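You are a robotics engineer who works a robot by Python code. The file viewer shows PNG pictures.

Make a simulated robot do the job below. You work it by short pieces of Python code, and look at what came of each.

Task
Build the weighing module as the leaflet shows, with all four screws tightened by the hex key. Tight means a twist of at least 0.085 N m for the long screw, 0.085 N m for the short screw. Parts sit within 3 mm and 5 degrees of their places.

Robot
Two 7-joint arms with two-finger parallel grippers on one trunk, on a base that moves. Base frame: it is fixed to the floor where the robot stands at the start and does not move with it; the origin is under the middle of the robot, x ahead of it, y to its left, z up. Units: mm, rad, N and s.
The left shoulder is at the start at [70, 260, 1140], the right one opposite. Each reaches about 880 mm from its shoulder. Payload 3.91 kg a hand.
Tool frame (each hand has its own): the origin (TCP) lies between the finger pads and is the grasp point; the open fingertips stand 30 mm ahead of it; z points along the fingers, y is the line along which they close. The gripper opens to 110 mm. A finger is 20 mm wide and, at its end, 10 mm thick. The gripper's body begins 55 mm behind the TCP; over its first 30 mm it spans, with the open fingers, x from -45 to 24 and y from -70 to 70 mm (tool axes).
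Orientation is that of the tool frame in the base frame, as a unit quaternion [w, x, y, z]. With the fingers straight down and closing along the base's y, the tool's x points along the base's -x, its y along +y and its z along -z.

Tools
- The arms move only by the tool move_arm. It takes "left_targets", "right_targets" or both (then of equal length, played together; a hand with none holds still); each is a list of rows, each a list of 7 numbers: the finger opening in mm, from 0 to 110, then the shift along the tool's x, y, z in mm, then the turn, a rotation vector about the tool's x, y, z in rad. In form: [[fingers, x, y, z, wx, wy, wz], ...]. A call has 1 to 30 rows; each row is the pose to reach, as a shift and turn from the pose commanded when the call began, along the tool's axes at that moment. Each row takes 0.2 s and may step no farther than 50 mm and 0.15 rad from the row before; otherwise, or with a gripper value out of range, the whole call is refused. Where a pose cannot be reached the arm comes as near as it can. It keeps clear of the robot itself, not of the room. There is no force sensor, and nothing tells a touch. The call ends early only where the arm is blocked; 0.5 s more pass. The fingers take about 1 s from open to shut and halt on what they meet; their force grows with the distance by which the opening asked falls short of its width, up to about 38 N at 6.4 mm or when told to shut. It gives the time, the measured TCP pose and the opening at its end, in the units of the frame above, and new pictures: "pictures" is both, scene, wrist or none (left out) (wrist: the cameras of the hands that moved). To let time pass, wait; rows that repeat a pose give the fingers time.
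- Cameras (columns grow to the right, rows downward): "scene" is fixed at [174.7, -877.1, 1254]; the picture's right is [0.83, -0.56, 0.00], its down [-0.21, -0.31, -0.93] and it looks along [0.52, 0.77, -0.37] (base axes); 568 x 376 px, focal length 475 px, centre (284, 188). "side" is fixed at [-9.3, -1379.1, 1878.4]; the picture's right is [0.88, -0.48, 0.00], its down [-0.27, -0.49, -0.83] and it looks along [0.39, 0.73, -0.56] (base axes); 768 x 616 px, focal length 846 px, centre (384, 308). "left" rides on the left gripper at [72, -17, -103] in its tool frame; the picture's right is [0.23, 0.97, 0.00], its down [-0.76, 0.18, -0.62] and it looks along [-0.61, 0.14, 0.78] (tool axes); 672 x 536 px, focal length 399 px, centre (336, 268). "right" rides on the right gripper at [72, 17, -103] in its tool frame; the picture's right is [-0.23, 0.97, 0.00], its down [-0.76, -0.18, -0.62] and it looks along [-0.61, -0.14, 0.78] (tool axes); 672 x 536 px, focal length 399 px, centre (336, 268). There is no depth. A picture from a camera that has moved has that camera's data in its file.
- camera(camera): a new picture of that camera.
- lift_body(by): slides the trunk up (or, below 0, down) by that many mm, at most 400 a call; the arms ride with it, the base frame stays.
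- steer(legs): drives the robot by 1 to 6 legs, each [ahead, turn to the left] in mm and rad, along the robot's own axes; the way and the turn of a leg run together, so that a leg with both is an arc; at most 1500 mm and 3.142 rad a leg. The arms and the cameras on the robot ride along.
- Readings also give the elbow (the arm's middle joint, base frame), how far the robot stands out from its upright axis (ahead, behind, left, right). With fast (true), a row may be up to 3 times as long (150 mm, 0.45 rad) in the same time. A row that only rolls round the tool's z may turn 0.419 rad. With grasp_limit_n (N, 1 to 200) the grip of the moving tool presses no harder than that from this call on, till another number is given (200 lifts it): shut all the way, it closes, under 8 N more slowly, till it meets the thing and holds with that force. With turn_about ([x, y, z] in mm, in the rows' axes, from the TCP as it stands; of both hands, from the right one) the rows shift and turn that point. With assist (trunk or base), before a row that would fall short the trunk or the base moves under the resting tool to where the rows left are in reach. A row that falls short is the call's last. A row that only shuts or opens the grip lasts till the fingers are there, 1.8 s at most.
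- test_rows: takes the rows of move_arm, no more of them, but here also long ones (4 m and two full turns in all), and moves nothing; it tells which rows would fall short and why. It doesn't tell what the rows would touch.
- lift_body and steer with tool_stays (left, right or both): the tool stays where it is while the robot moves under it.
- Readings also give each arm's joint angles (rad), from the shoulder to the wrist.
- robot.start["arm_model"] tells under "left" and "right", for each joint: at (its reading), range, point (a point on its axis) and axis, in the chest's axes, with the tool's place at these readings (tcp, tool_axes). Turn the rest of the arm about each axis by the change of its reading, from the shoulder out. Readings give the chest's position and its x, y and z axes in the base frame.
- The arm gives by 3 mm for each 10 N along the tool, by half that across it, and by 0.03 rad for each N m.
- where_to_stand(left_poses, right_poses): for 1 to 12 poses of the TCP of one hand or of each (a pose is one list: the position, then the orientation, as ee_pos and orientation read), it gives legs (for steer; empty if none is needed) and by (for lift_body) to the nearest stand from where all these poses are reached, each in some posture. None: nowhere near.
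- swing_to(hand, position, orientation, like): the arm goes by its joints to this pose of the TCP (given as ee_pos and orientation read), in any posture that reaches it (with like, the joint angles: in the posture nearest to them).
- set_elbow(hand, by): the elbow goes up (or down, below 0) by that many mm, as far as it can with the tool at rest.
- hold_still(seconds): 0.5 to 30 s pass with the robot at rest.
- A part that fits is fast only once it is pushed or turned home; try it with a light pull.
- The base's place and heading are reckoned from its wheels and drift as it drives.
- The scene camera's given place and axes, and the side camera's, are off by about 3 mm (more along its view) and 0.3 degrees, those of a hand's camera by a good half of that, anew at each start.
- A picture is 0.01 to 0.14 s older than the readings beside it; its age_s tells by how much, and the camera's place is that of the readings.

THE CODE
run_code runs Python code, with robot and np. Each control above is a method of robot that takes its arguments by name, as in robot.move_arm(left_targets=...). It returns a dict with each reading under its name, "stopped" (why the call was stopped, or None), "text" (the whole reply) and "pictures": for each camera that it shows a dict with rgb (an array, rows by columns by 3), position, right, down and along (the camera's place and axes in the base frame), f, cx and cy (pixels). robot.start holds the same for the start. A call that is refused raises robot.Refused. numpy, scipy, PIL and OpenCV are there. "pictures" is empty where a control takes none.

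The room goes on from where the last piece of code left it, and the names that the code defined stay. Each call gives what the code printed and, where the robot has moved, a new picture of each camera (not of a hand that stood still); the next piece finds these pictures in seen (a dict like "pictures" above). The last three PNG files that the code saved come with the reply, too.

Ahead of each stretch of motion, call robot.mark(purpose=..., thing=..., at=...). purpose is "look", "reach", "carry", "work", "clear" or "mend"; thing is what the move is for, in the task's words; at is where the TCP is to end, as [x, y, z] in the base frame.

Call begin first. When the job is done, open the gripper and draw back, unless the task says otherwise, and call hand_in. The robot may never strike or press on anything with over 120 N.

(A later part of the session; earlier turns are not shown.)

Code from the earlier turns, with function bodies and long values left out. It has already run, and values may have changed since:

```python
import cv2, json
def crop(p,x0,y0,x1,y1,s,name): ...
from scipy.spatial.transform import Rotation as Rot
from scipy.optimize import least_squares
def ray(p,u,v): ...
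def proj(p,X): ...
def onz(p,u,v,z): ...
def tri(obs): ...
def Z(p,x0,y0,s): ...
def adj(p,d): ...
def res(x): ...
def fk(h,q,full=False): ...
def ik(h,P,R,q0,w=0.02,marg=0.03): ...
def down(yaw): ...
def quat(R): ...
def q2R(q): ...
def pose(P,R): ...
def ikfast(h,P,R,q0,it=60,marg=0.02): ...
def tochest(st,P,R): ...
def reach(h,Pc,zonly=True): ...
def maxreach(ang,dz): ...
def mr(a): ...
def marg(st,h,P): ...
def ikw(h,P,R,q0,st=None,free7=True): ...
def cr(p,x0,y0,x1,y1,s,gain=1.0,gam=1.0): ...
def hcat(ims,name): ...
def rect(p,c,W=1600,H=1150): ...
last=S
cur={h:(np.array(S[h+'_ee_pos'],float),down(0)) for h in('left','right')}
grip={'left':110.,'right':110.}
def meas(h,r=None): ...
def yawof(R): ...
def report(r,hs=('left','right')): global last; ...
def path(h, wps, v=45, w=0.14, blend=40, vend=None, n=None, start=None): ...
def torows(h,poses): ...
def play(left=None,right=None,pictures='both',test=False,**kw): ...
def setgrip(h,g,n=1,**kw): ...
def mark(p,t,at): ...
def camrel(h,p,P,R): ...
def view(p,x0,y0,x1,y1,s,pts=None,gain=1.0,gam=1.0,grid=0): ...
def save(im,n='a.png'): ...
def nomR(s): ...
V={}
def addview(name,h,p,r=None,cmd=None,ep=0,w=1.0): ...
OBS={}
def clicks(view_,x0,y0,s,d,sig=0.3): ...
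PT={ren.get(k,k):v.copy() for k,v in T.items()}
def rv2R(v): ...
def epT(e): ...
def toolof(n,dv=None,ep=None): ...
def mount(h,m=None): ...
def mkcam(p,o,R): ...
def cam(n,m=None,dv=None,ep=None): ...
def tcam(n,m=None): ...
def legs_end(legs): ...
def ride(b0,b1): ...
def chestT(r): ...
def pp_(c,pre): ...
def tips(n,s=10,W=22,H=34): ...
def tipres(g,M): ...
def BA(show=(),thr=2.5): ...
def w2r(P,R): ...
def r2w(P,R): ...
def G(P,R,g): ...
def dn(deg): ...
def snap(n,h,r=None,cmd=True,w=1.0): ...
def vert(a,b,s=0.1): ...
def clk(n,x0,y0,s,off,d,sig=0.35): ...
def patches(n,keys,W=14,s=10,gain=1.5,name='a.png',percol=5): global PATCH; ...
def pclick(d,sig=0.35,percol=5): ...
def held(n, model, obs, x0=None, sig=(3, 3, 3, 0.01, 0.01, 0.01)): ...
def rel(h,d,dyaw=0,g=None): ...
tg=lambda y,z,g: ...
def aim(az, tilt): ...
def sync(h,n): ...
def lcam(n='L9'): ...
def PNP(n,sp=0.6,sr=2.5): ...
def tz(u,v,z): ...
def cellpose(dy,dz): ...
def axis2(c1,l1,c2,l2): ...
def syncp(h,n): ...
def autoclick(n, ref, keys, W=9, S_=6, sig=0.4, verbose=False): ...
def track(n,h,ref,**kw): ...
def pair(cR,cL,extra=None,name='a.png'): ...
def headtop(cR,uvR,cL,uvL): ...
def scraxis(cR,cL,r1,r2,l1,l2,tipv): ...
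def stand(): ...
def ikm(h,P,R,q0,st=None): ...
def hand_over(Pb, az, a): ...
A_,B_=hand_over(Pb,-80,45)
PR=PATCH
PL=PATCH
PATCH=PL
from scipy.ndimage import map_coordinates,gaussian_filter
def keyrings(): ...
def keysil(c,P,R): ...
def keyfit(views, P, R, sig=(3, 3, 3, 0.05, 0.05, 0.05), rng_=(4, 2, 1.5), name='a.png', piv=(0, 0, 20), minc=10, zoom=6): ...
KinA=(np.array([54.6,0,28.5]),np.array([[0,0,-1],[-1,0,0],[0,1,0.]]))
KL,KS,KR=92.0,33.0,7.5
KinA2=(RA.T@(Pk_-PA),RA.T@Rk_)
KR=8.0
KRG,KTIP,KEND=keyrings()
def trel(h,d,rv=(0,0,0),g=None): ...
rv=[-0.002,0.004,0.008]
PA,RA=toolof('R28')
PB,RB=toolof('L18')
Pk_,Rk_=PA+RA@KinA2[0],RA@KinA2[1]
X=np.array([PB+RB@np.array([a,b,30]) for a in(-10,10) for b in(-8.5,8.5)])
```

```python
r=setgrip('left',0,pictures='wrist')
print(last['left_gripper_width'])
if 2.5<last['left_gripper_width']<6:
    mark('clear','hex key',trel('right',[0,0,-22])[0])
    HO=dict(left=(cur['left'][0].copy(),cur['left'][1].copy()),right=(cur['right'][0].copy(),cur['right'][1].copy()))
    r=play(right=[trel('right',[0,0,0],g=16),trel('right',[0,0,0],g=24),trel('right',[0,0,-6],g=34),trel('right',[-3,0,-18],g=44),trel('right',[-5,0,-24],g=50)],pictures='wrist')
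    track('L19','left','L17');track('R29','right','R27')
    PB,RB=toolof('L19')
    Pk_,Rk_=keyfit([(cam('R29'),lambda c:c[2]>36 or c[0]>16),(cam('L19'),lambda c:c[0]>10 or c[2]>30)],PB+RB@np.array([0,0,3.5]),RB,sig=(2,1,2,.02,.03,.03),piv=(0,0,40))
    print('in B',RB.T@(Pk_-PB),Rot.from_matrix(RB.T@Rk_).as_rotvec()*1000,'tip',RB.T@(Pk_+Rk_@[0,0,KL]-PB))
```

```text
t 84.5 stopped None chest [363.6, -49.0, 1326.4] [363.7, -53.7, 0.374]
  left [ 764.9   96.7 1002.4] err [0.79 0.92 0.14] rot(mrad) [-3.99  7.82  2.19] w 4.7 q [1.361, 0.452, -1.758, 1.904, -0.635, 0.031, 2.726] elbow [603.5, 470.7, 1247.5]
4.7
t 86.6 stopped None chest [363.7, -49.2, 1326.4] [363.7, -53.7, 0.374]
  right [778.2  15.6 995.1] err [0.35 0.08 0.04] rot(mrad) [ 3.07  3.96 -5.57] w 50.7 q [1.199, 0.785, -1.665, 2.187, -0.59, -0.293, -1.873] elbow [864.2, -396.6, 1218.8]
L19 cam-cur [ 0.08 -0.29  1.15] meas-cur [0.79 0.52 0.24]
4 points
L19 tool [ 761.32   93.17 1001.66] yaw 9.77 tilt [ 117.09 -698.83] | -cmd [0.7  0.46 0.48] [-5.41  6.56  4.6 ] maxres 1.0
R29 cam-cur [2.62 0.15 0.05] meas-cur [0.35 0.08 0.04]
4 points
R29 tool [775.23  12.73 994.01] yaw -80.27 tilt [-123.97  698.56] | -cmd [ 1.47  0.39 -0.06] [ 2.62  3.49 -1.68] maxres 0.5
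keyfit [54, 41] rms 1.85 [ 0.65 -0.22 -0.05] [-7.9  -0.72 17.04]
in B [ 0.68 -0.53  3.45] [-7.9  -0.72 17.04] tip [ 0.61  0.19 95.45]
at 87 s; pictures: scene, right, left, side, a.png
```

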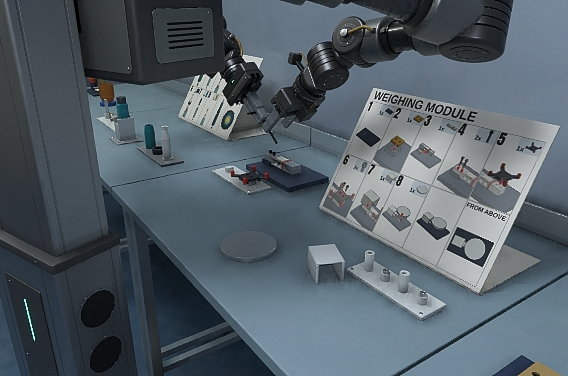

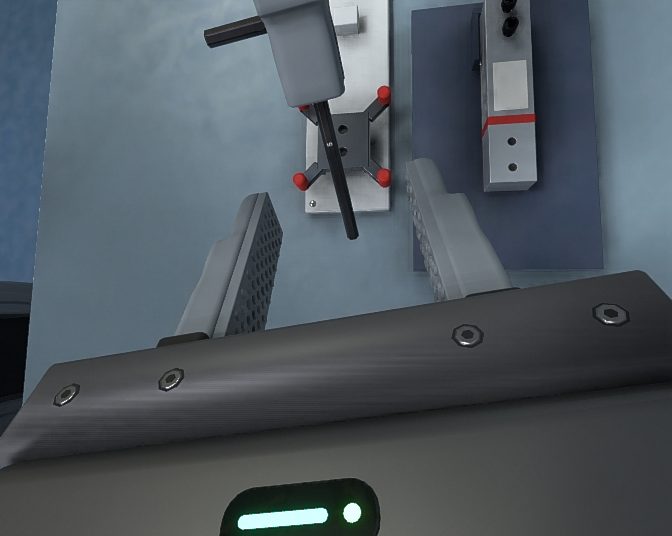

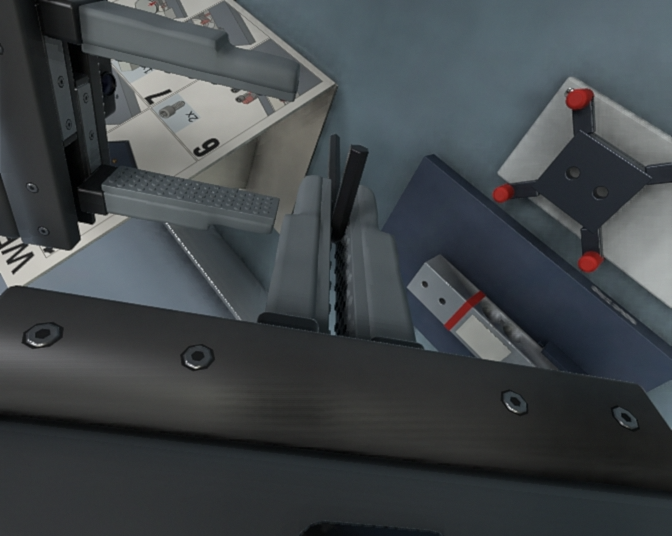

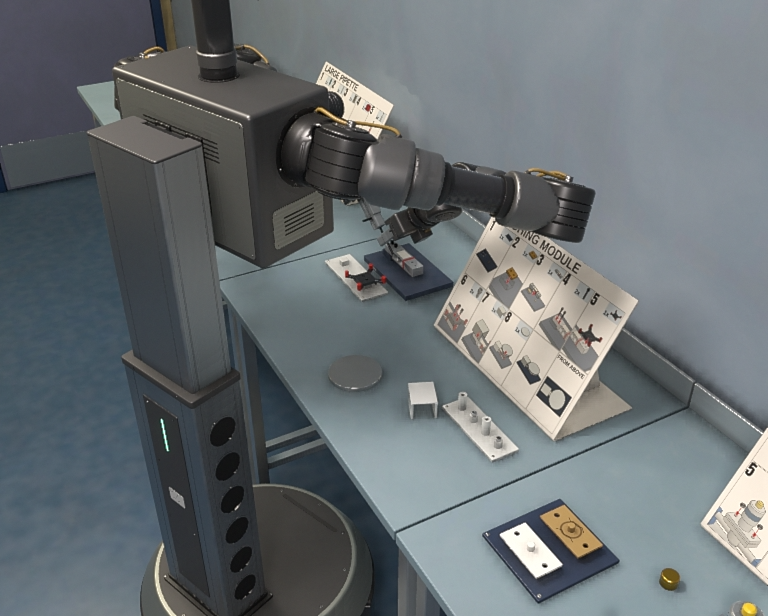

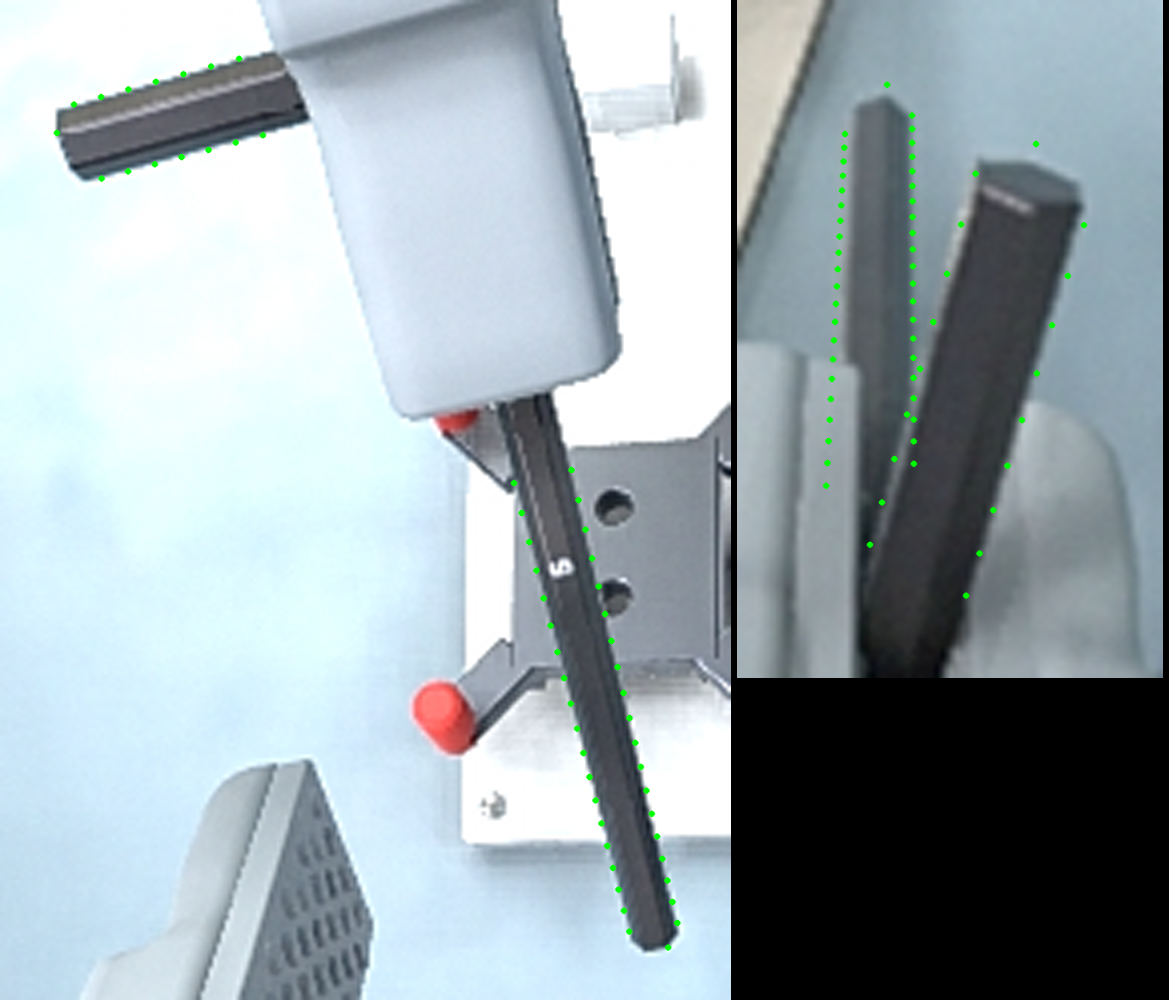

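```python
tcL=tcam('L19')
KB=keyfit([(tcL,lambda c:c[0]>12 or c[2]>62)],np.array([0,0,3.5]),np.eye(3),sig=(2,0.4,0.2,.002,.002,.01),piv=(0,0,40),name='a.png')
print(KB[0],KB[0]+KB[1]@[0,0,KL])
def topview(c,cen,z,half=7,s=40,gain=3,gam=0.7):
    n=2*half*s;g=(np.arange(n)+0.5)/s-half
    X=np.stack([cen[0]+g[None,:]+0*g[:,None],cen[1]-g[:,None]+0*g[None,:],np.full((n,n),z)],-1)
    uv=proj(c,X.reshape(-1,3)).reshape(n,n,2)-0.5
    im=cv2.remap(c['rgb'].astype(np.float32)/255,uv[...,0].astype(np.float32),uv[...,1].astype(np.float32),cv2.INTER_CUBIC)
    im=np.ascontiguousarray((np.clip(im*gain,0,1)**gam*255).astype(np.uint8))
    for a in range(0,360,30):
        d=np.array([np.cos(np.radians(a)),-np.sin(np.radians(a))]);p0=n/2+d*5.3*s;p1=n/2+d*6.3*s
        cv2.line(im,tuple(p0.astype(int)),tuple(p1.astype(int)),(255,0,0) if a%60==0 else(0,160,0),1)
    cv2.circle(im,(n//2,n//2),3,(0,255,0),-1);return im
hcat([topview(cam('R23'),(867.8,202.7),853.9),topview(cam('R23'),(867.8,184.7),853.9),topview(cam('R20'),(867.8,202.7),853.9)],'b.png')
qR=np.array(last['right_joint angles']);qL=np.array(last['left_joint angles'])
tg=np.array([867.8,193,890.])
for az in(0,15,30,45):
    hz=np.array([np.cos(np.radians(az)),np.sin(np.radians(az)),0])
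    print('low cam',az,ikw('right',*w2r(tg-155*hz,aim(az,35)),qR,stand()))
for az in(30,50,70):
    hz=np.array([np.cos(np.radians(az)),np.sin(np.radians(az)),0])
    print('top cam',az,ikw('right',*w2r(tg-125*hz-[0,0,10],aim(az+180,-75)),qR,stand()))
for yw in(30,0):print(ikw('left',*w2r([867.8,202.7,950],dn(yw)),qL,stand()))
```

```text
keyfit [37] rms 2.28 [-0.6   0.42  0.74] [-3.93 -0.51 -8.77]
[-0.58  0.26  4.24] [-0.62  0.62 96.24]
low cam 0 (array([ 1.25, -0.35, -2.01,  1.39, -1.42, -0.73, -2.52]), np.float64(0.1922), array([ 767.43,   -2.41, 1203.68]))
low cam 15 (array([ 1.33, -0.35, -2.14,  1.62, -1.42, -0.76, -2.48]), np.float64(0.0749), array([ 776.17,   -0.97, 1226.62]))
low cam 30 (array([ 1.36, -0.27, -2.2 ,  1.84, -1.38, -0.9 , -2.6 ]), np.float64(0.0), array([ 801.26,  -24.6 , 1233.61]))
low cam 45 (array([ 1.34,  0.05, -2.14,  1.98, -1.  , -1.05,  2.96]), np.float64(0.0007), array([ 861.08, -127.78, 1221.8 ]))
top cam 30 (array([ 0.23,  0.05, -1.51,  1.55,  1.29, -0.47, -3.02]), np.float64(0.0), array([ 600.77, -223.74,  957.2 ]))
top cam 50 (array([ 0.35,  0.39, -1.53,  1.75,  0.85, -0.45, -2.75]), np.float64(0.0001), array([ 683.08, -326.  ,  987.32]))
top cam 70 (array([ 0.56,  0.6 , -1.55,  1.72,  0.4 , -0.18, -2.42]), np.float64(0.001), array([ 754.31, -377.25, 1046.46]))
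(array([ 1.55,  0.02, -2.  ,  1.23, -1.16,  0.12,  2.97]), np.float64(0.0), array([ 694.54,  336.2 , 1306.95]))
(array([ 1.59,  0.  , -2.08,  1.26, -1.09,  0.17,  2.5 ]), np.float64(0.0009), array([ 696.34,  331.96, 1318.97]))
at 87 s; pictures: a.png, b.png
```

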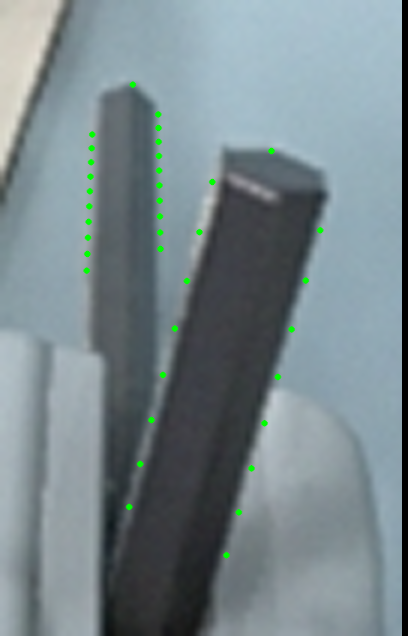

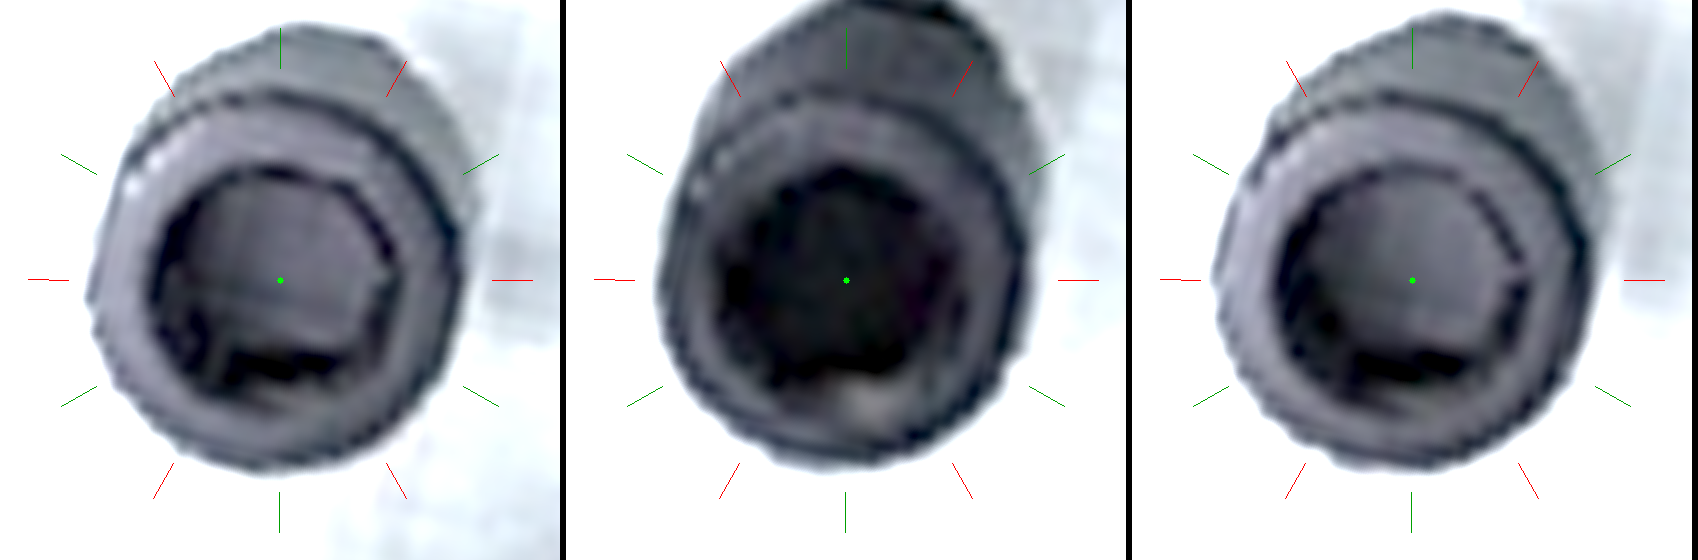

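```python
def handpts(h,P,R,g,key=False):
    s=1 if h=='right' else -1
    L=[([0,y*(g/2+7),z],12) for y in(-1,1) for z in(22,0,-22,-44)]+[([x,y,z],24) for x in(-22,2) for y in(-48,0,48) for z in(-76,-105)]+[([75,17*s,-112],28),([50,10*s,-130],18),([0,0,-135],45),([0,0,-190],58)]
    if key: L+=[([0,0,z],4) for z in(40,60,80,96)]+[([30,0,3],4)]
    return np.array([P+R@np.array(a,float) for a,_ in L]),np.array([b for _,b in L])
def clearance(pl,pr,keyL=True):
    n=max(len(pl),len(pr));out=[]
    for i in range(n):
        a=pl[min(i,len(pl)-1)];b=pr[min(i,len(pr)-1)]
        A,ra=handpts('left',*a,key=keyL);B_,rb=handpts('right',*b)
        out.append(int((np.linalg.norm(A[:,None]-B_[None],axis=2)-ra[:,None]-rb[None]).min()))
    return out
def now(h): return (cur[h][0],cur[h][1],grip[h])
az=32;hz=np.array([np.cos(np.radians(az)),np.sin(np.radians(az)),0])
Pv=np.array([867.8,193,892.])-155*hz;Rv=aim(az,35)
S1=np.array([867.75,202.7,853.9]);S2=np.array([867.75,184.7,853.9])
KT=np.array([-0.4,0.4,96.0])
Rk0=dn(2);Phov=S1+[0,0,7]-Rk0@KT
pl_=path('left',[G([835,170,1000],Rot.from_matrix([B_[1],Rk0,Rk0,Rk0]).mean().as_matrix(),0),G(Phov+[0,0,16],Rk0,0),G(Phov,Rk0,0)],v=30,w=0.12,blend=20)
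mid=Rot.from_matrix([r2w(*cur['right'])[1],Rv]).mean().as_matrix()
pr_=[now('right')]*2+path('right',[G([745,35,950],mid,80),G(Pv,Rv,100)],v=30,w=0.14,blend=60)
print(len(pl_),len(pr_),clearance(pl_,pr_))
print([int(handpts('right',*b)[0][:,2].min()) for b in pr_])
rt_=play(left=pl_,right=pr_,test=True)
P,R=cur['left']
for rows in([[0,0,0,0.2,0,0,0.4],[0,0,0,0.4,0,0,0.8]],[[0,0.3,0.2,0.2,0,0,0.4],[0,0.5,0.3,0.4,0,0,0.8]]):
    try: print(robot.test_rows(left_targets=rows)['text'])
    except Exception as e: print(e)
```

```text
9 20 [29, 41, 54, 67, 82, 93, 99, 103, 99, 93, 87, 81, 72, 67, 67, 69, 76, 86, 95, 99]
[979, 979, 974, 966, 957, 948, 940, 932, 924, 918, 910, 904, 897, 892, 887, 883, 879, 877, 875, 875]
20 rows: every row is in reach
every row is in reach
every row is in reach
at 87 s; pictures: scene, side
```

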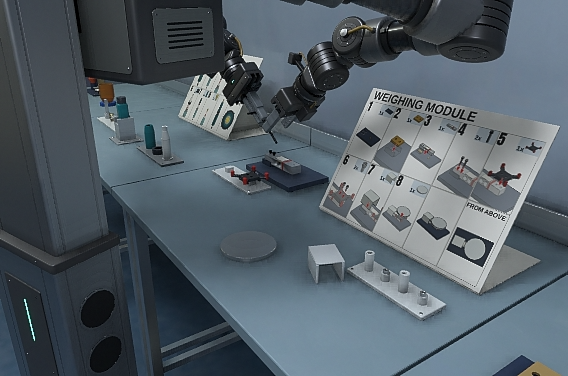

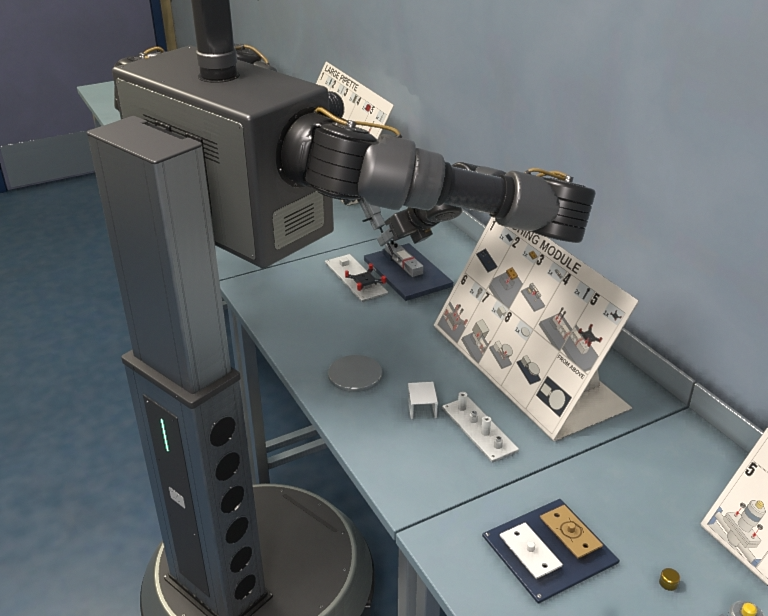

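```python
pl_=path('left',[G([835,170,1000],Rot.from_matrix([B_[1],Rk0,Rk0,Rk0]).mean().as_matrix(),0),G(Phov+[0,0,16],Rk0,0),G(Phov,Rk0,0)],v=20,w=0.1,blend=20)
print(clearance(pl_,pr_),min(clearance([G(Phov-[0,18,10],dn(y),0) for y in range(0,360,20)],[pr_[-1]])))
mark('carry','hex key',w2r(Phov-[0,0,10],Rk0)[0])
r=play(left=pl_,right=pr_)
snap('L20','left',cmd=False);snap('R30','right',cmd=False)
patches('L20',['base c1','base c2','base c3','C c3','C c4','pk BNo','pk BFo','pk FNo','C bN','C h2'],percol=5,name='a.png');PL=PATCH
patches('R30',['base c1','base c2','base c3','C c3','C c4','pk BNo','pk FNo','pk FNlow','C bN','C c2','sp2','sp3','sp4','sph1','sph2'],percol=5,name='b.png');PR=PATCH
```

```text
[29, 38, 48, 58, 69, 81, 85, 89, 98, 94, 87, 81, 72, 67, 67, 69, 76, 86, 95, 99] 82
t 90.9 stopped None chest [362.7, -49.2, 1322.9] [363.7, -53.7, 0.374]
  left [870.  206.2 958.3] err [-0.03  0.    0.22] rot(mrad) [-5.05  1.82 -2.36] w 4.7 q [1.607, 0.012, -2.066, 1.278, -1.1, 0.175, 2.538] elbow [695.8, 336.7, 1323.6]
  right [738.7 115.7 893.8] err [-1.    1.83  0.7 ] rot(mrad) [ 1.78  2.33 -3.59] w 99.6 q [1.388, -0.25, -2.206, 1.869, -1.342, -0.899, -2.637] elbow [806.8, -29.4, 1242.5]
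L20 cam-cur [-0.9   0.24  0.12] meas-cur [-0.03  0.    0.22]
R30 cam-cur [0.32 2.46 2.15] meas-cur [-1.    1.83  0.7 ]
at 91 s; pictures: scene, right, left, side, a.png, b.png
```

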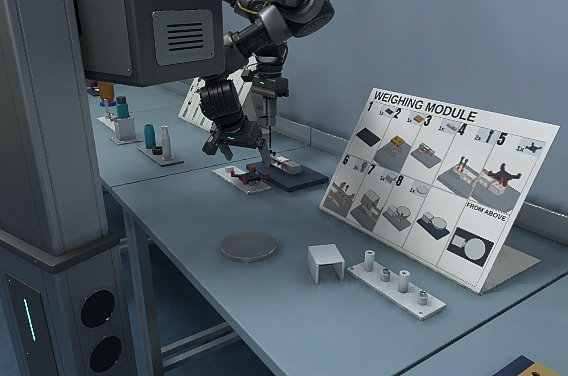

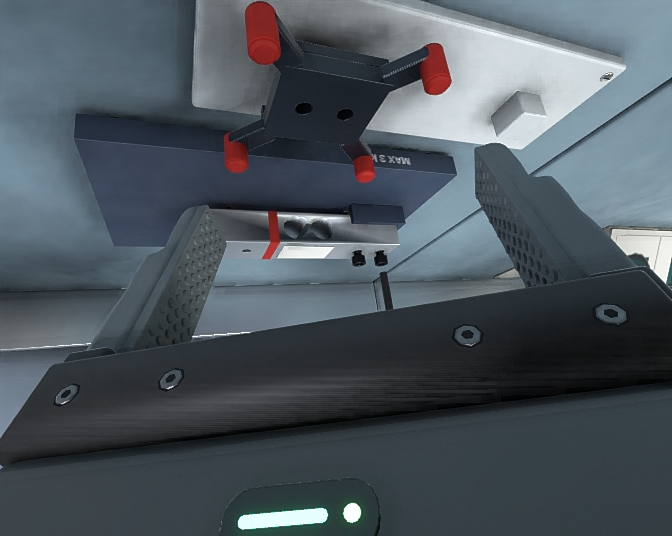

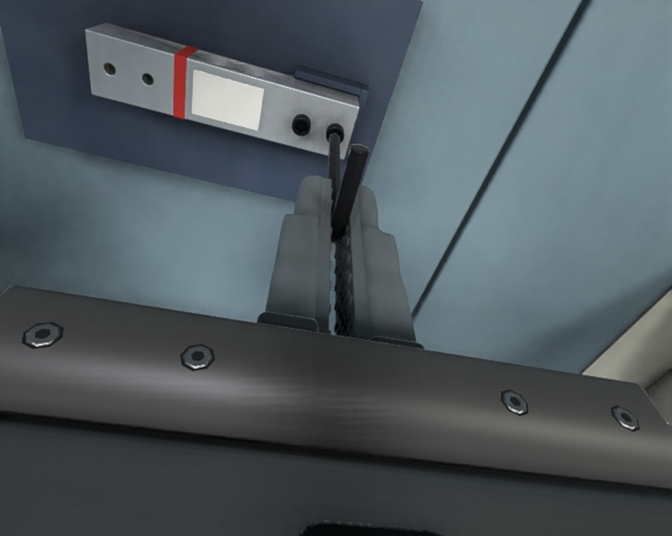

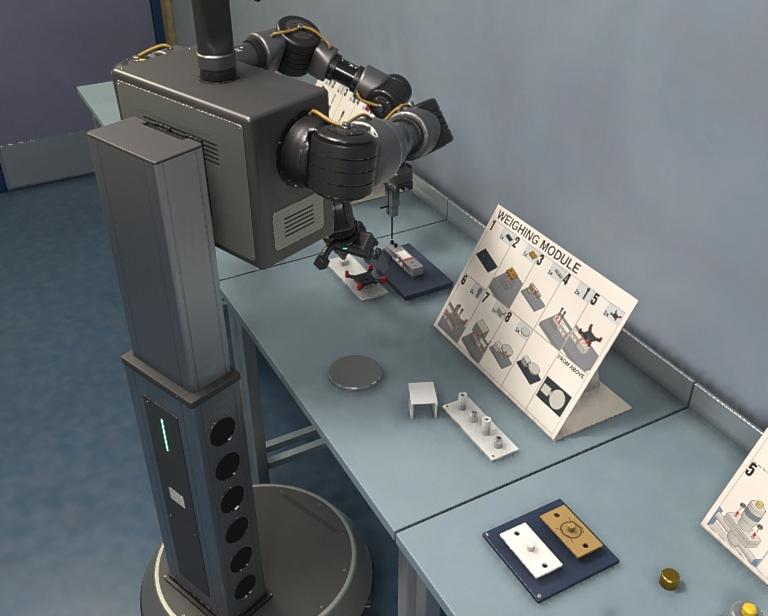

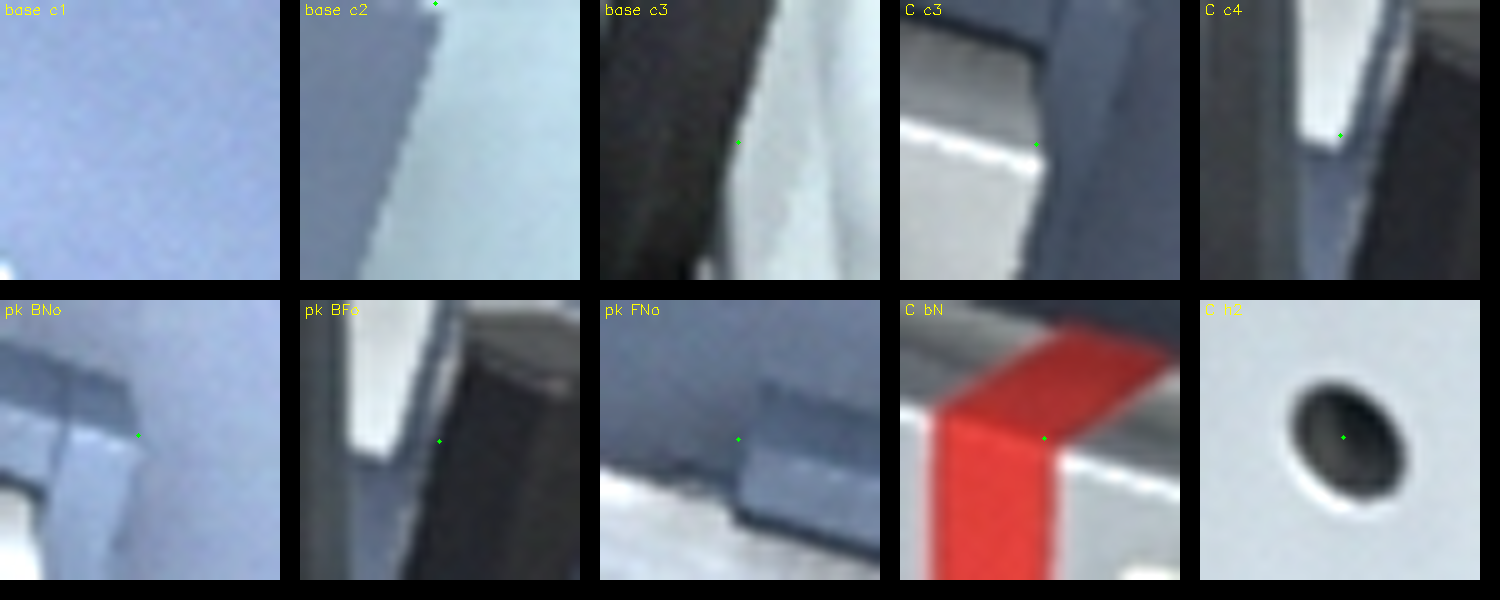

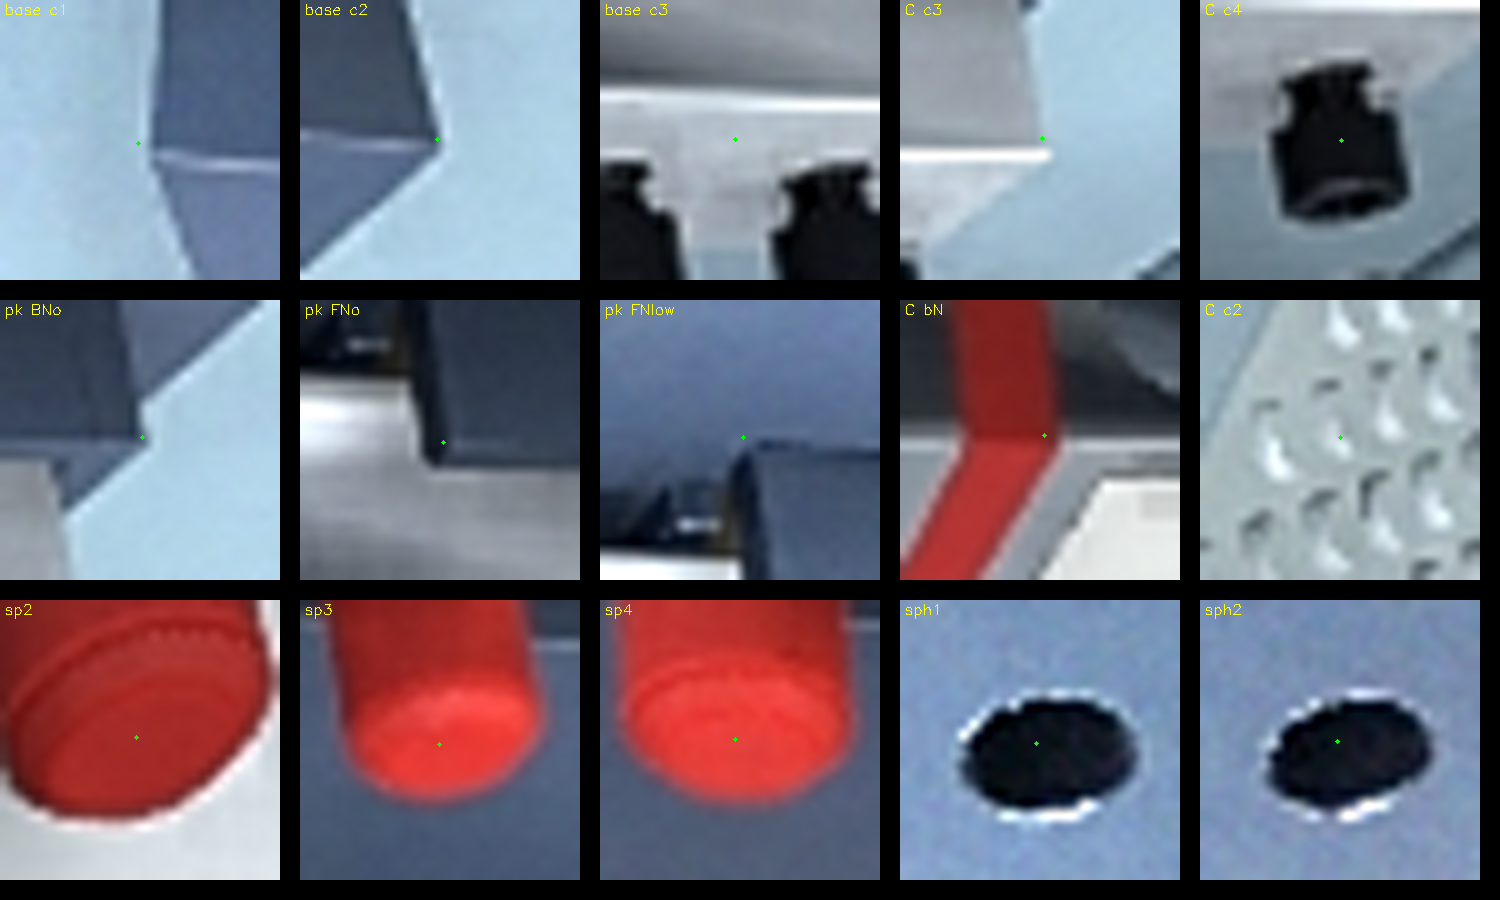

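```python
PATCH=PL;pclick({'base c2':(443,12),'C c3':(1045,158),'C c4':(1338,154),'pk BNo':(143,444),'pk FNo':(742,443),'C bN':(1055,447),'C h2':(1347,441)},0.35,5)
PATCH=PR;pclick({'base c1':(149,154),'base c2':(441,149),'C c3':(1050,150),'pk BNo':(147,443),'pk FNo':(447,447),'pk FNlow':(750,445),'C bN':(1060,443),'sp2':(140,750),'sp3':(446,752),'sp4':(739,750),'sph1':(1048,753),'sph2':(1348,753)},0.35,5)
patches('L20',['C h1','C c1','C c2','base c4','C bF'],percol=5,name='b.png')
hcat([view(cam('L20'),285,105,375,175,11,None,gain=2.4,gam=0.75),view(cam('R30'),345,240,400,310,11,None,gain=1.5,gam=0.8)],'a.png')
```

```text
at 91 s; pictures: b.png, a.png
```

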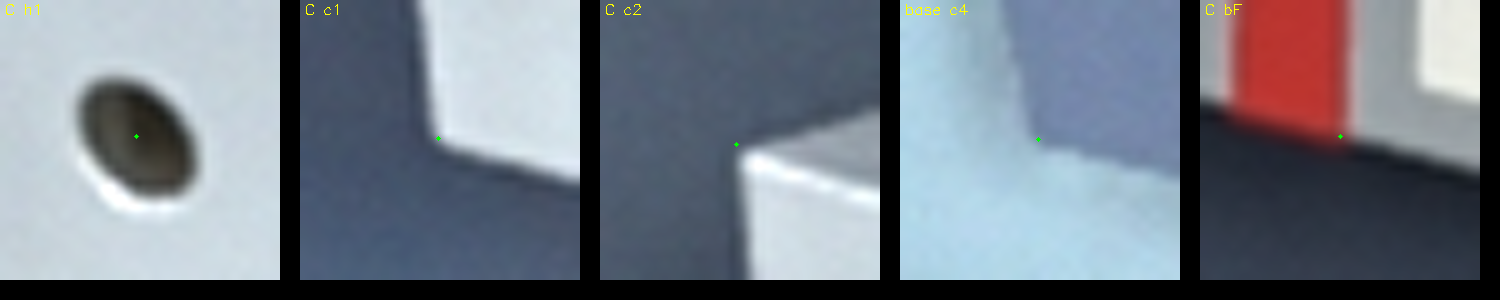

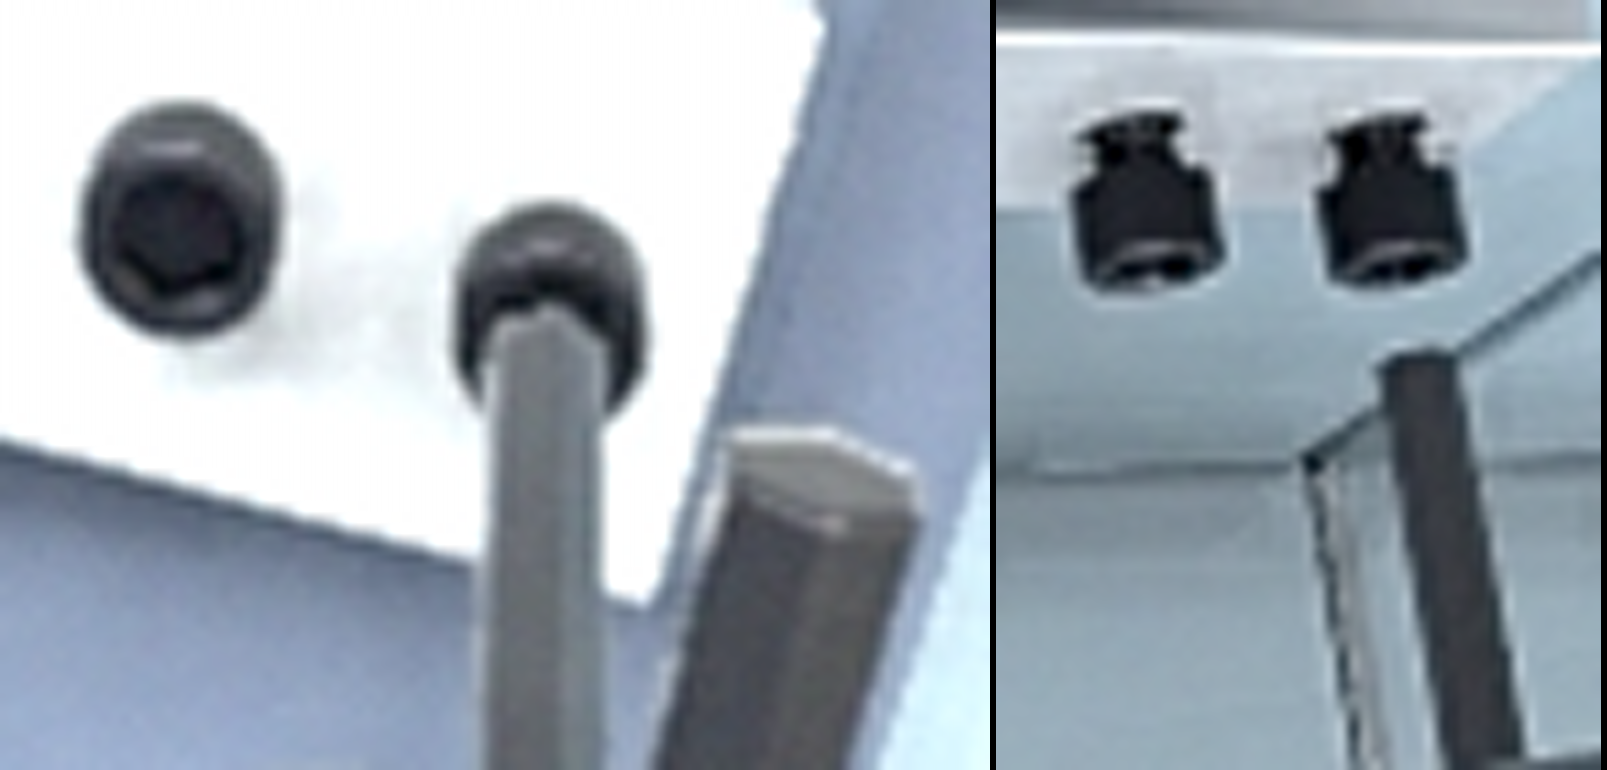

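```python
pclick({'C h1':(137,138),'C c1':(435,147),'C c2':(737,152),'base c4':(1040,147),'C bF':(1343,154)},0.35,5)
clk('L20',285,105,11,0,{'S2':(178,246),'S1':(550,347)},0.3);clk('R30',345,240,11,996,{'S2':(1154,266),'S1':(1400,263)},0.3)
clk('R23',295,90,10,0,{'S1':(340,325),'S2':(443,748)},0.3);clk('L16',280,205,10,706,{'S1':(1066,425),'S2':(857,420)},0.4)
PT['S1']=S1.copy();PT['S2']=S2.copy();V['L20']['w']=0.7;V['R30']['w']=0.7
# drop near-duplicate views of the resting left hand, to keep the fit quick
for n in('L12','L13','L14','L15','L19','R14','R20','R28'):
    for k in[k for k in OBS if k[0]==n]: del OBS[k]
BA(('S1','S2','C h','C c'))
cL=cam('L20');cR=cam('R30');PB,RB=toolof('L20')
print('tool',PB,yawof(RB),RB[:,2]*1000,'cmd',r2w(*cur['left'])[0])
Pk_,Rk_=keyfit([(cL,lambda c:c[0]>12 or c[2]>62),(cR,lambda c:c[2]>68)],PB+RB@KB[0],RB@KB[1],sig=(1,1,1.5,.004,.004,.01),piv=(0,0,40),zoom=9)
print('in B',RB.T@(Pk_-PB),Rot.from_matrix(RB.T@Rk_).as_rotvec()*1000,'tip',RB.T@(Pk_+Rk_@[0,0,KL]-PB),'world tip',Pk_+Rk_@[0,0,KL])
print(tri([(cL,285+545/11,105+361/11),(cR,345+(1416-996)/11,240+363/11)]))
```

```text
big L3 sp4 [-0.14  0.99]
  big L3 base c1 [-1.14 -0.14]
  big R17 pk BFo [-0.01 -1.18]
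chi2 606 n 1465 par 507
left [ 0.31  0.69  1.78 -2.25  1.68 -0.58] +- [0.2  0.15 0.27 0.87 0.77 0.67]
right [ 0.91 -0.98 -2.6  -0.91 -2.29 -2.22] +- [0.19 0.16 0.28 0.85 0.9  0.69]
ep 1 [-4.13 -3.18 -0.99 -0.95 -0.19 -7.49]
C c1 [883.16  78.15 844.22] +- [0.42 0.48 0.5 ]
C c2 [853.26  78.15 844.22] +- [0.41 0.46 0.5 ]
C c3 [853.23 211.45 843.98] +- [0.44 0.41 0.48]
C c4 [882.76 211.78 844.43] +- [0.45 0.43 0.49]
C h1 [868.17  87.97 844.2 ] +- [0.4  0.44 0.48]
C h2 [868.16 105.83 844.21] +- [0.41 0.44 0.48]
C h3 [868.12 184.63 844.19] +- [0.45 0.44 0.49]
C h4 [868.04 202.6  844.17] +- [0.45 0.43 0.49]
S1 [867.91 202.51 853.93] +- [0.44 0.43 0.5 ]
S2 [867.93 184.56 853.97] +- [0.44 0.43 0.49]
tool [866.75 202.09 956.39] 1.9475444304803764 [  -0.72   -4.91 -999.99] cmd [867.42 202.21 956.92]
keyfit [30, 17] rms 1.83 [-0.32  0.22 -0.18] [ 0.85 -5.83 -7.16]
in B [-0.66  0.51  4.06] [ -3.1   -6.36 -15.91] tip [-1.24  0.8  96.06] world tip [867.89 202.46 860.33]
(array([866.06, 201.65, 861.37]), array([-0.19,  0.06,  0.28, -0.08]))
at 91 s; pictures: a.png
```

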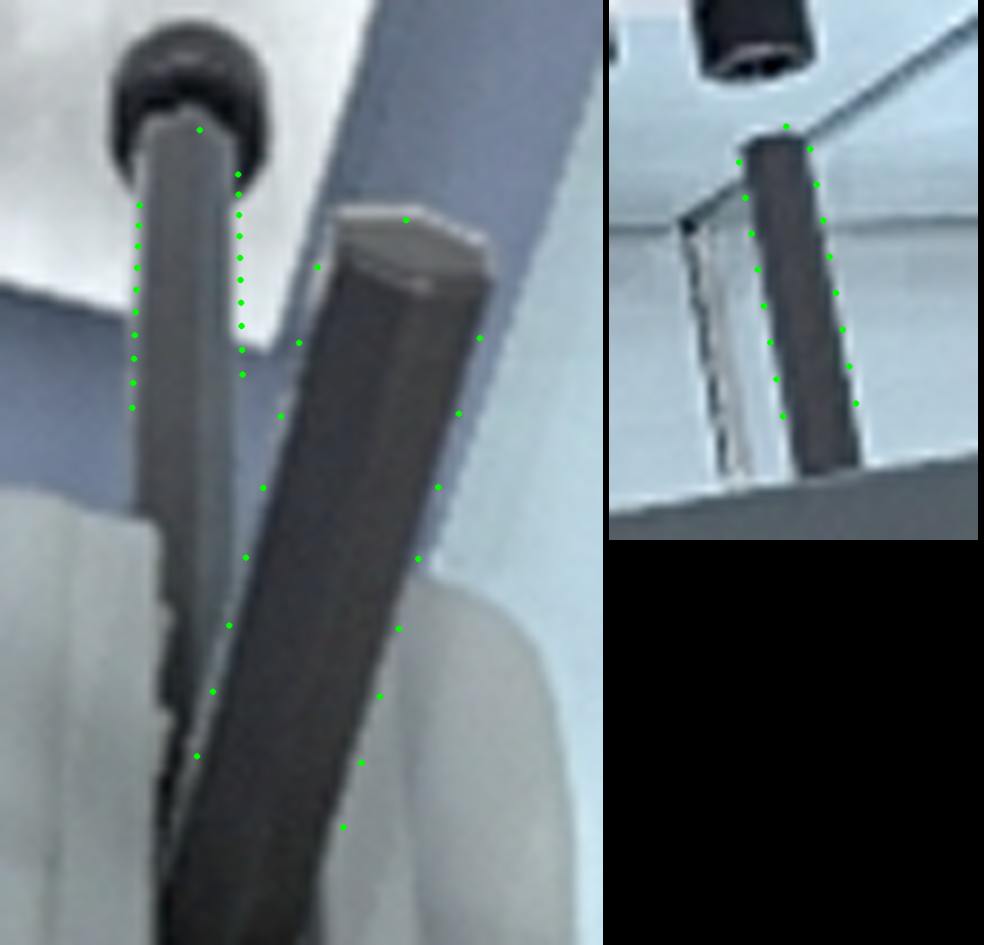

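```python
def gray(c): return cv2.cvtColor(c['rgb'],cv2.COLOR_RGB2GRAY).astype(float)
def prof(I,p,d,ts): return map_coordinates(I,[p[1]+ts*d[1]-0.5,p[0]+ts*d[0]-0.5],order=3)
def edges(I,p,d,w0,w1):
    # strongest edge on each side of p, between w0 and w1 px along d
    out=[]
    for sg in(-1,1):
        ts=np.arange(w0-0.5,w1+0.5,0.05);pr=prof(I,np.array(p,float),sg*np.array(d,float),ts);g=pr[20:]-pr[:-20];i=g.argmax();out.append((sg*ts[i+10],g[i]))
    return out
IL,IR=gray(cL),gray(cR);I19=gray(V['L19']['p'])
for nm,I in(('L20',IL),('L19',I19)):
    print(nm,[(v,np.round([334.5+(e[0][0]+e[1][0])/2,e[1][0]-e[0][0]],2).tolist()) for v in(144,148,152,156) for e in[edges(I,(334.5,v),(1,0),3,7.5)]])
    print(prof(I,(334.7,0),(0,1),np.arange(129.5,139,1.)).round())
print('R',[(v,np.round([u+(e[0][0]+e[1][0])/2,e[1][0]-e[0][0]],2).tolist()) for u,v in((384,278),(385,284),(386,290),(387,297),(388,304),(381,259),(381,261.5),(358.5,260),(358.7,262)) for e in[edges(IR,(u,v),(1,0),2,8.5)]])
print(prof(IR,(383.2,0),(0,1),np.arange(263.5,277,1.)).round(),prof(IR,(381.8,0),(0,1),np.arange(261.5,270,1.)).round())
for v in(130,132,134,136): print(v,edges(IL,(335,v),(1,0),6,11))
for v in(124,126,128): print(v,edges(IL,(301.3,v),(1,0),6,11))
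print(edges(IL,(301.3,125),(0,1),7,13))
for z in(0,0.5):
    T_=tri([(cL,334.6,138.3+z),(cR,383.2,273.0)])[0];print(T_,RB.T@(T_-PB))
print(proj(cL,PT['S1']),proj(cR,PT['S1']),proj(cL,PT['S2']),proj(cR,PT['S2']))
```

```text
L20 [(144, [334.72, 10.45]), (148, [334.68, 10.35]), (152, [334.68, 10.45]), (156, [334.65, 10.5])]
[13.  5.  5. 24. 50. 44. 38. 38. 39. 39.]
L19 [(144, [335.0, 9.8]), (148, [335.05, 9.8]), (152, [335.02, 10.05]), (156, [334.98, 10.05])]
[82. 83. 82. 86. 86. 59. 47. 47. 49. 48.]
R [(278, [382.6, 10.7]), (284, [385.08, 7.85]), (290, [386.05, 7.9]), (297, [387.2, 7.8]), (304, [388.65, 7.5]), (259, [380.58, 12.95]), (261.5, [381.32, 13.15]), (260, [358.55, 13.0]), (262, [358.98, 13.65])]
[  9.  -2.  31. 117. 107. 103. 106. 106.  93.  27.  24.  28.  29.  27.] [ 14.  58.  23.  10.  39.  98. 108. 104. 104.]
130 [(np.float64(-8.799999999999988), np.float64(41.61129165845537)), (np.float64(8.799999999999988), np.float64(42.93114445656875))]
132 [(np.float64(-8.699999999999989), np.float64(50.83435175525359)), (np.float64(8.799999999999988), np.float64(49.701353932752966))]
134 [(np.float64(-8.799999999999988), np.float64(51.35023569436306)), (np.float64(8.849999999999987), np.float64(53.12991538061317))]
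136 [(np.float64(-8.849999999999987), np.float64(48.07080240029159)), (np.float64(9.049999999999986), np.float64(49.67011844999296))]
124 [(np.float64(-9.049999999999986), np.float64(55.995184524206394)), (np.float64(9.449999999999985), np.float64(42.55527585567079))]
126 [(np.float64(-9.099999999999987), np.float64(51.917631443100994)), (np.float64(9.349999999999987), np.float64(49.61392303933861))]
128 [(np.float64(-9.099999999999987), np.float64(52.24326178445663)), (np.float64(9.099999999999987), np.float64(46.196841896622374))]
[(np.float64(-10.849999999999984), np.float64(52.441880169616795)), (np.float64(10.949999999999985), np.float64(43.79688563881404))]
[866.3  201.76 861.3 ] [ 0.37  0.15 95.09]
[866.56 201.85 861.23] [ 0.11  0.24 95.16]
[335.13 136.41] [381.67 263.98] [301.13 127.34] [359.35 264.18]
at 91 s; pictures: none, as the robot has not moved
```

```python
hcat([view(V[n]['p'],310,120,385,245,7,None,gain=2.2,gam=0.8,grid=10) for n in('L18','L19','L20')],'a.png')
```

```text
at 91 s; pictures: a.png
```

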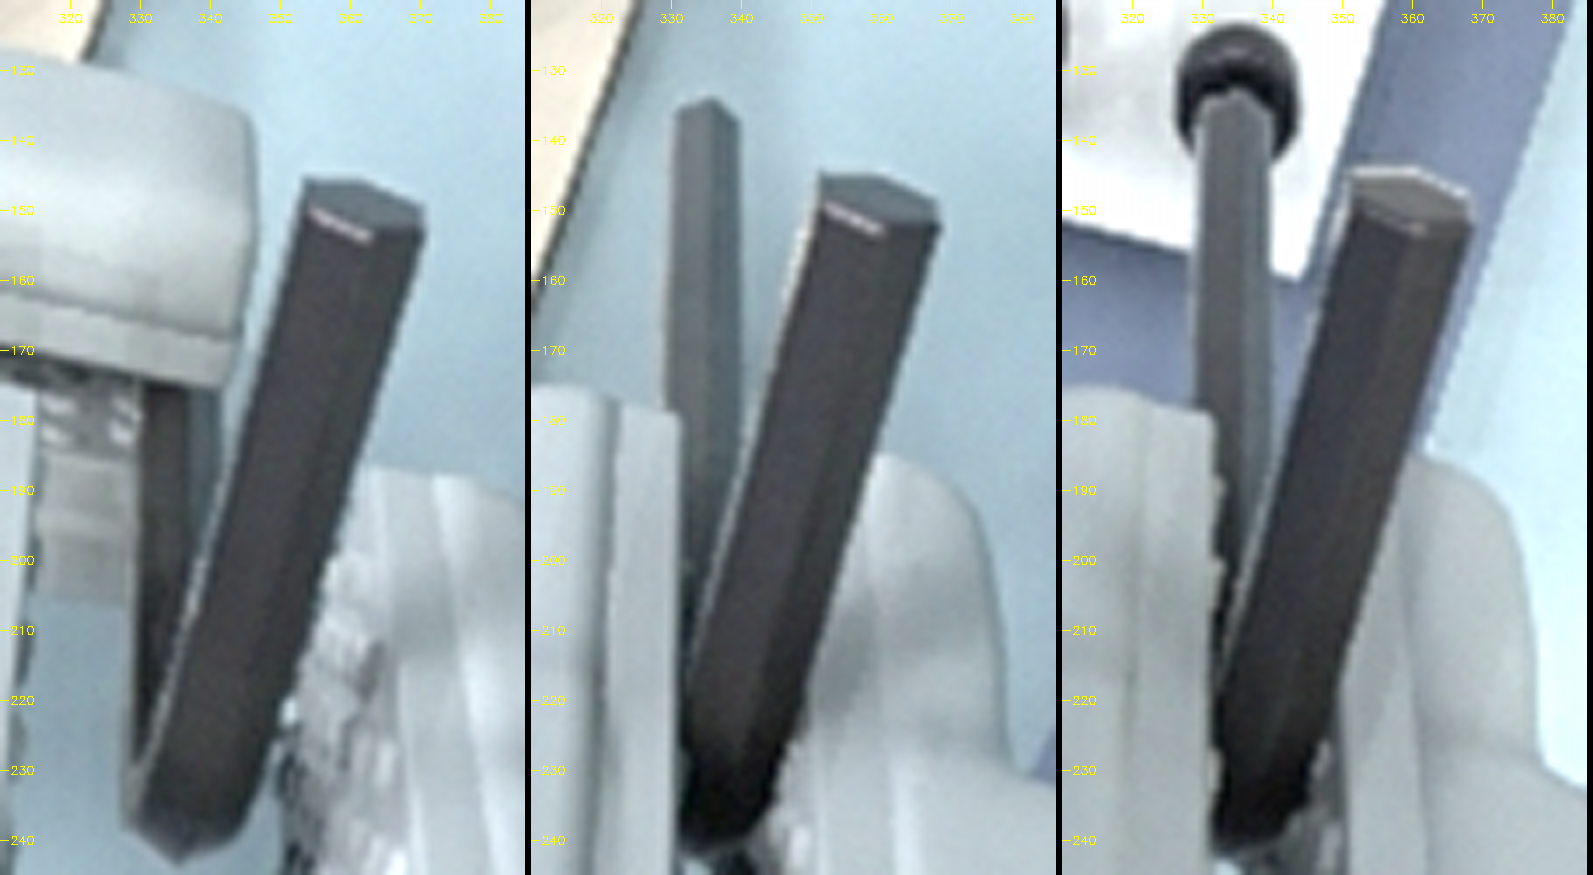

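```python
KT=np.array([0.37,0.15,95.1]);TIPUV=np.array([334.65,138.25])
def keymeas(nL,nR,refL,refR,Sname,quiet=False):
    PB,RB=track(nL,'left',refL);track(nR,'right',refR)
    cL,cR=cam(nL),cam(nR);tip=PB+RB@KT;S_=PT[Sname];IR=gray(cR)
    a=proj(cR,tip+RB@[0,0,-10]);b=proj(cR,tip+RB@[0,0,-20]);du=[]
    for t in np.linspace(0,1,5):
        p=a+t*(b-a);e=edges(IR,p,(1,0),2.3,6.5);du.append((e[0][0]+e[1][0])/2)
    print('tip',tip,'to socket',S_-tip,'| side view du',np.round(du,2))
    sL=proj(cL,S_);sR=proj(cR,S_);x0,y0=(sL-[30,28]).astype(int);x1,y1=(sR-[30,28]).astype(int)
    hcat([view(cL,x0,y0,x0+60,y0+60,12,[sL,proj(cL,tip)],gain=2.2,gam=0.8),view(cR,x1,y1,x1+60,y1+60,12,[sR,proj(cR,tip)],gain=1.5,gam=0.8)],'a.png')
    return tip
mark('work','long screw',w2r(PT['S1']+[0,0,92],Rk0)[0])
d=[1.45,0.65]
r=play(left=[rel('left',[1.1,0.5,-1.5]),rel('left',d+[-4.3]),rel('left',d+[-6.2])],pictures='wrist')
tip=keymeas('L21','R31','L20','R30','S1')
```

```text
t 91.9 stopped None chest [362.9, -49.3, 1322.9] [363.7, -53.7, 0.374]
  left [871.8 207.  954. ] err [0.33 0.14 2.12] rot(mrad) [-5.05  1.81 -0.36] w 4.7 q [1.595, 0.005, -2.073, 1.255, -1.094, 0.176, 2.524] elbow [698.1, 330.5, 1316.9]
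L21 cam-cur [-0.06 -0.32  1.22] meas-cur [0.33 0.14 2.12]
13 points
L21 tool [869.13 202.91 950.99] yaw 1.99 tilt [-0.91 -5.56] | -cmd [0.26 0.04 0.27] [-5.62  1.01 -0.2 ] maxres 1.8
R31 cam-cur [-0.56  0.84  0.46] meas-cur [0.7  2.13 1.  ]
13 points
R31 tool [735.54 111.95 892.72] yaw 32.2 tilt [483.28 305.91] | -cmd [-0.88  1.15  0.72] [-0.17  2.36  4.27] maxres 1.1
tip [868.67 202.52 855.89] to socket [-0.76 -0.01 -1.96] | side view du [-0.15 -0.25 -0.3  -0.38 -0.08]
at 92 s; pictures: scene, left, side, a.png
```

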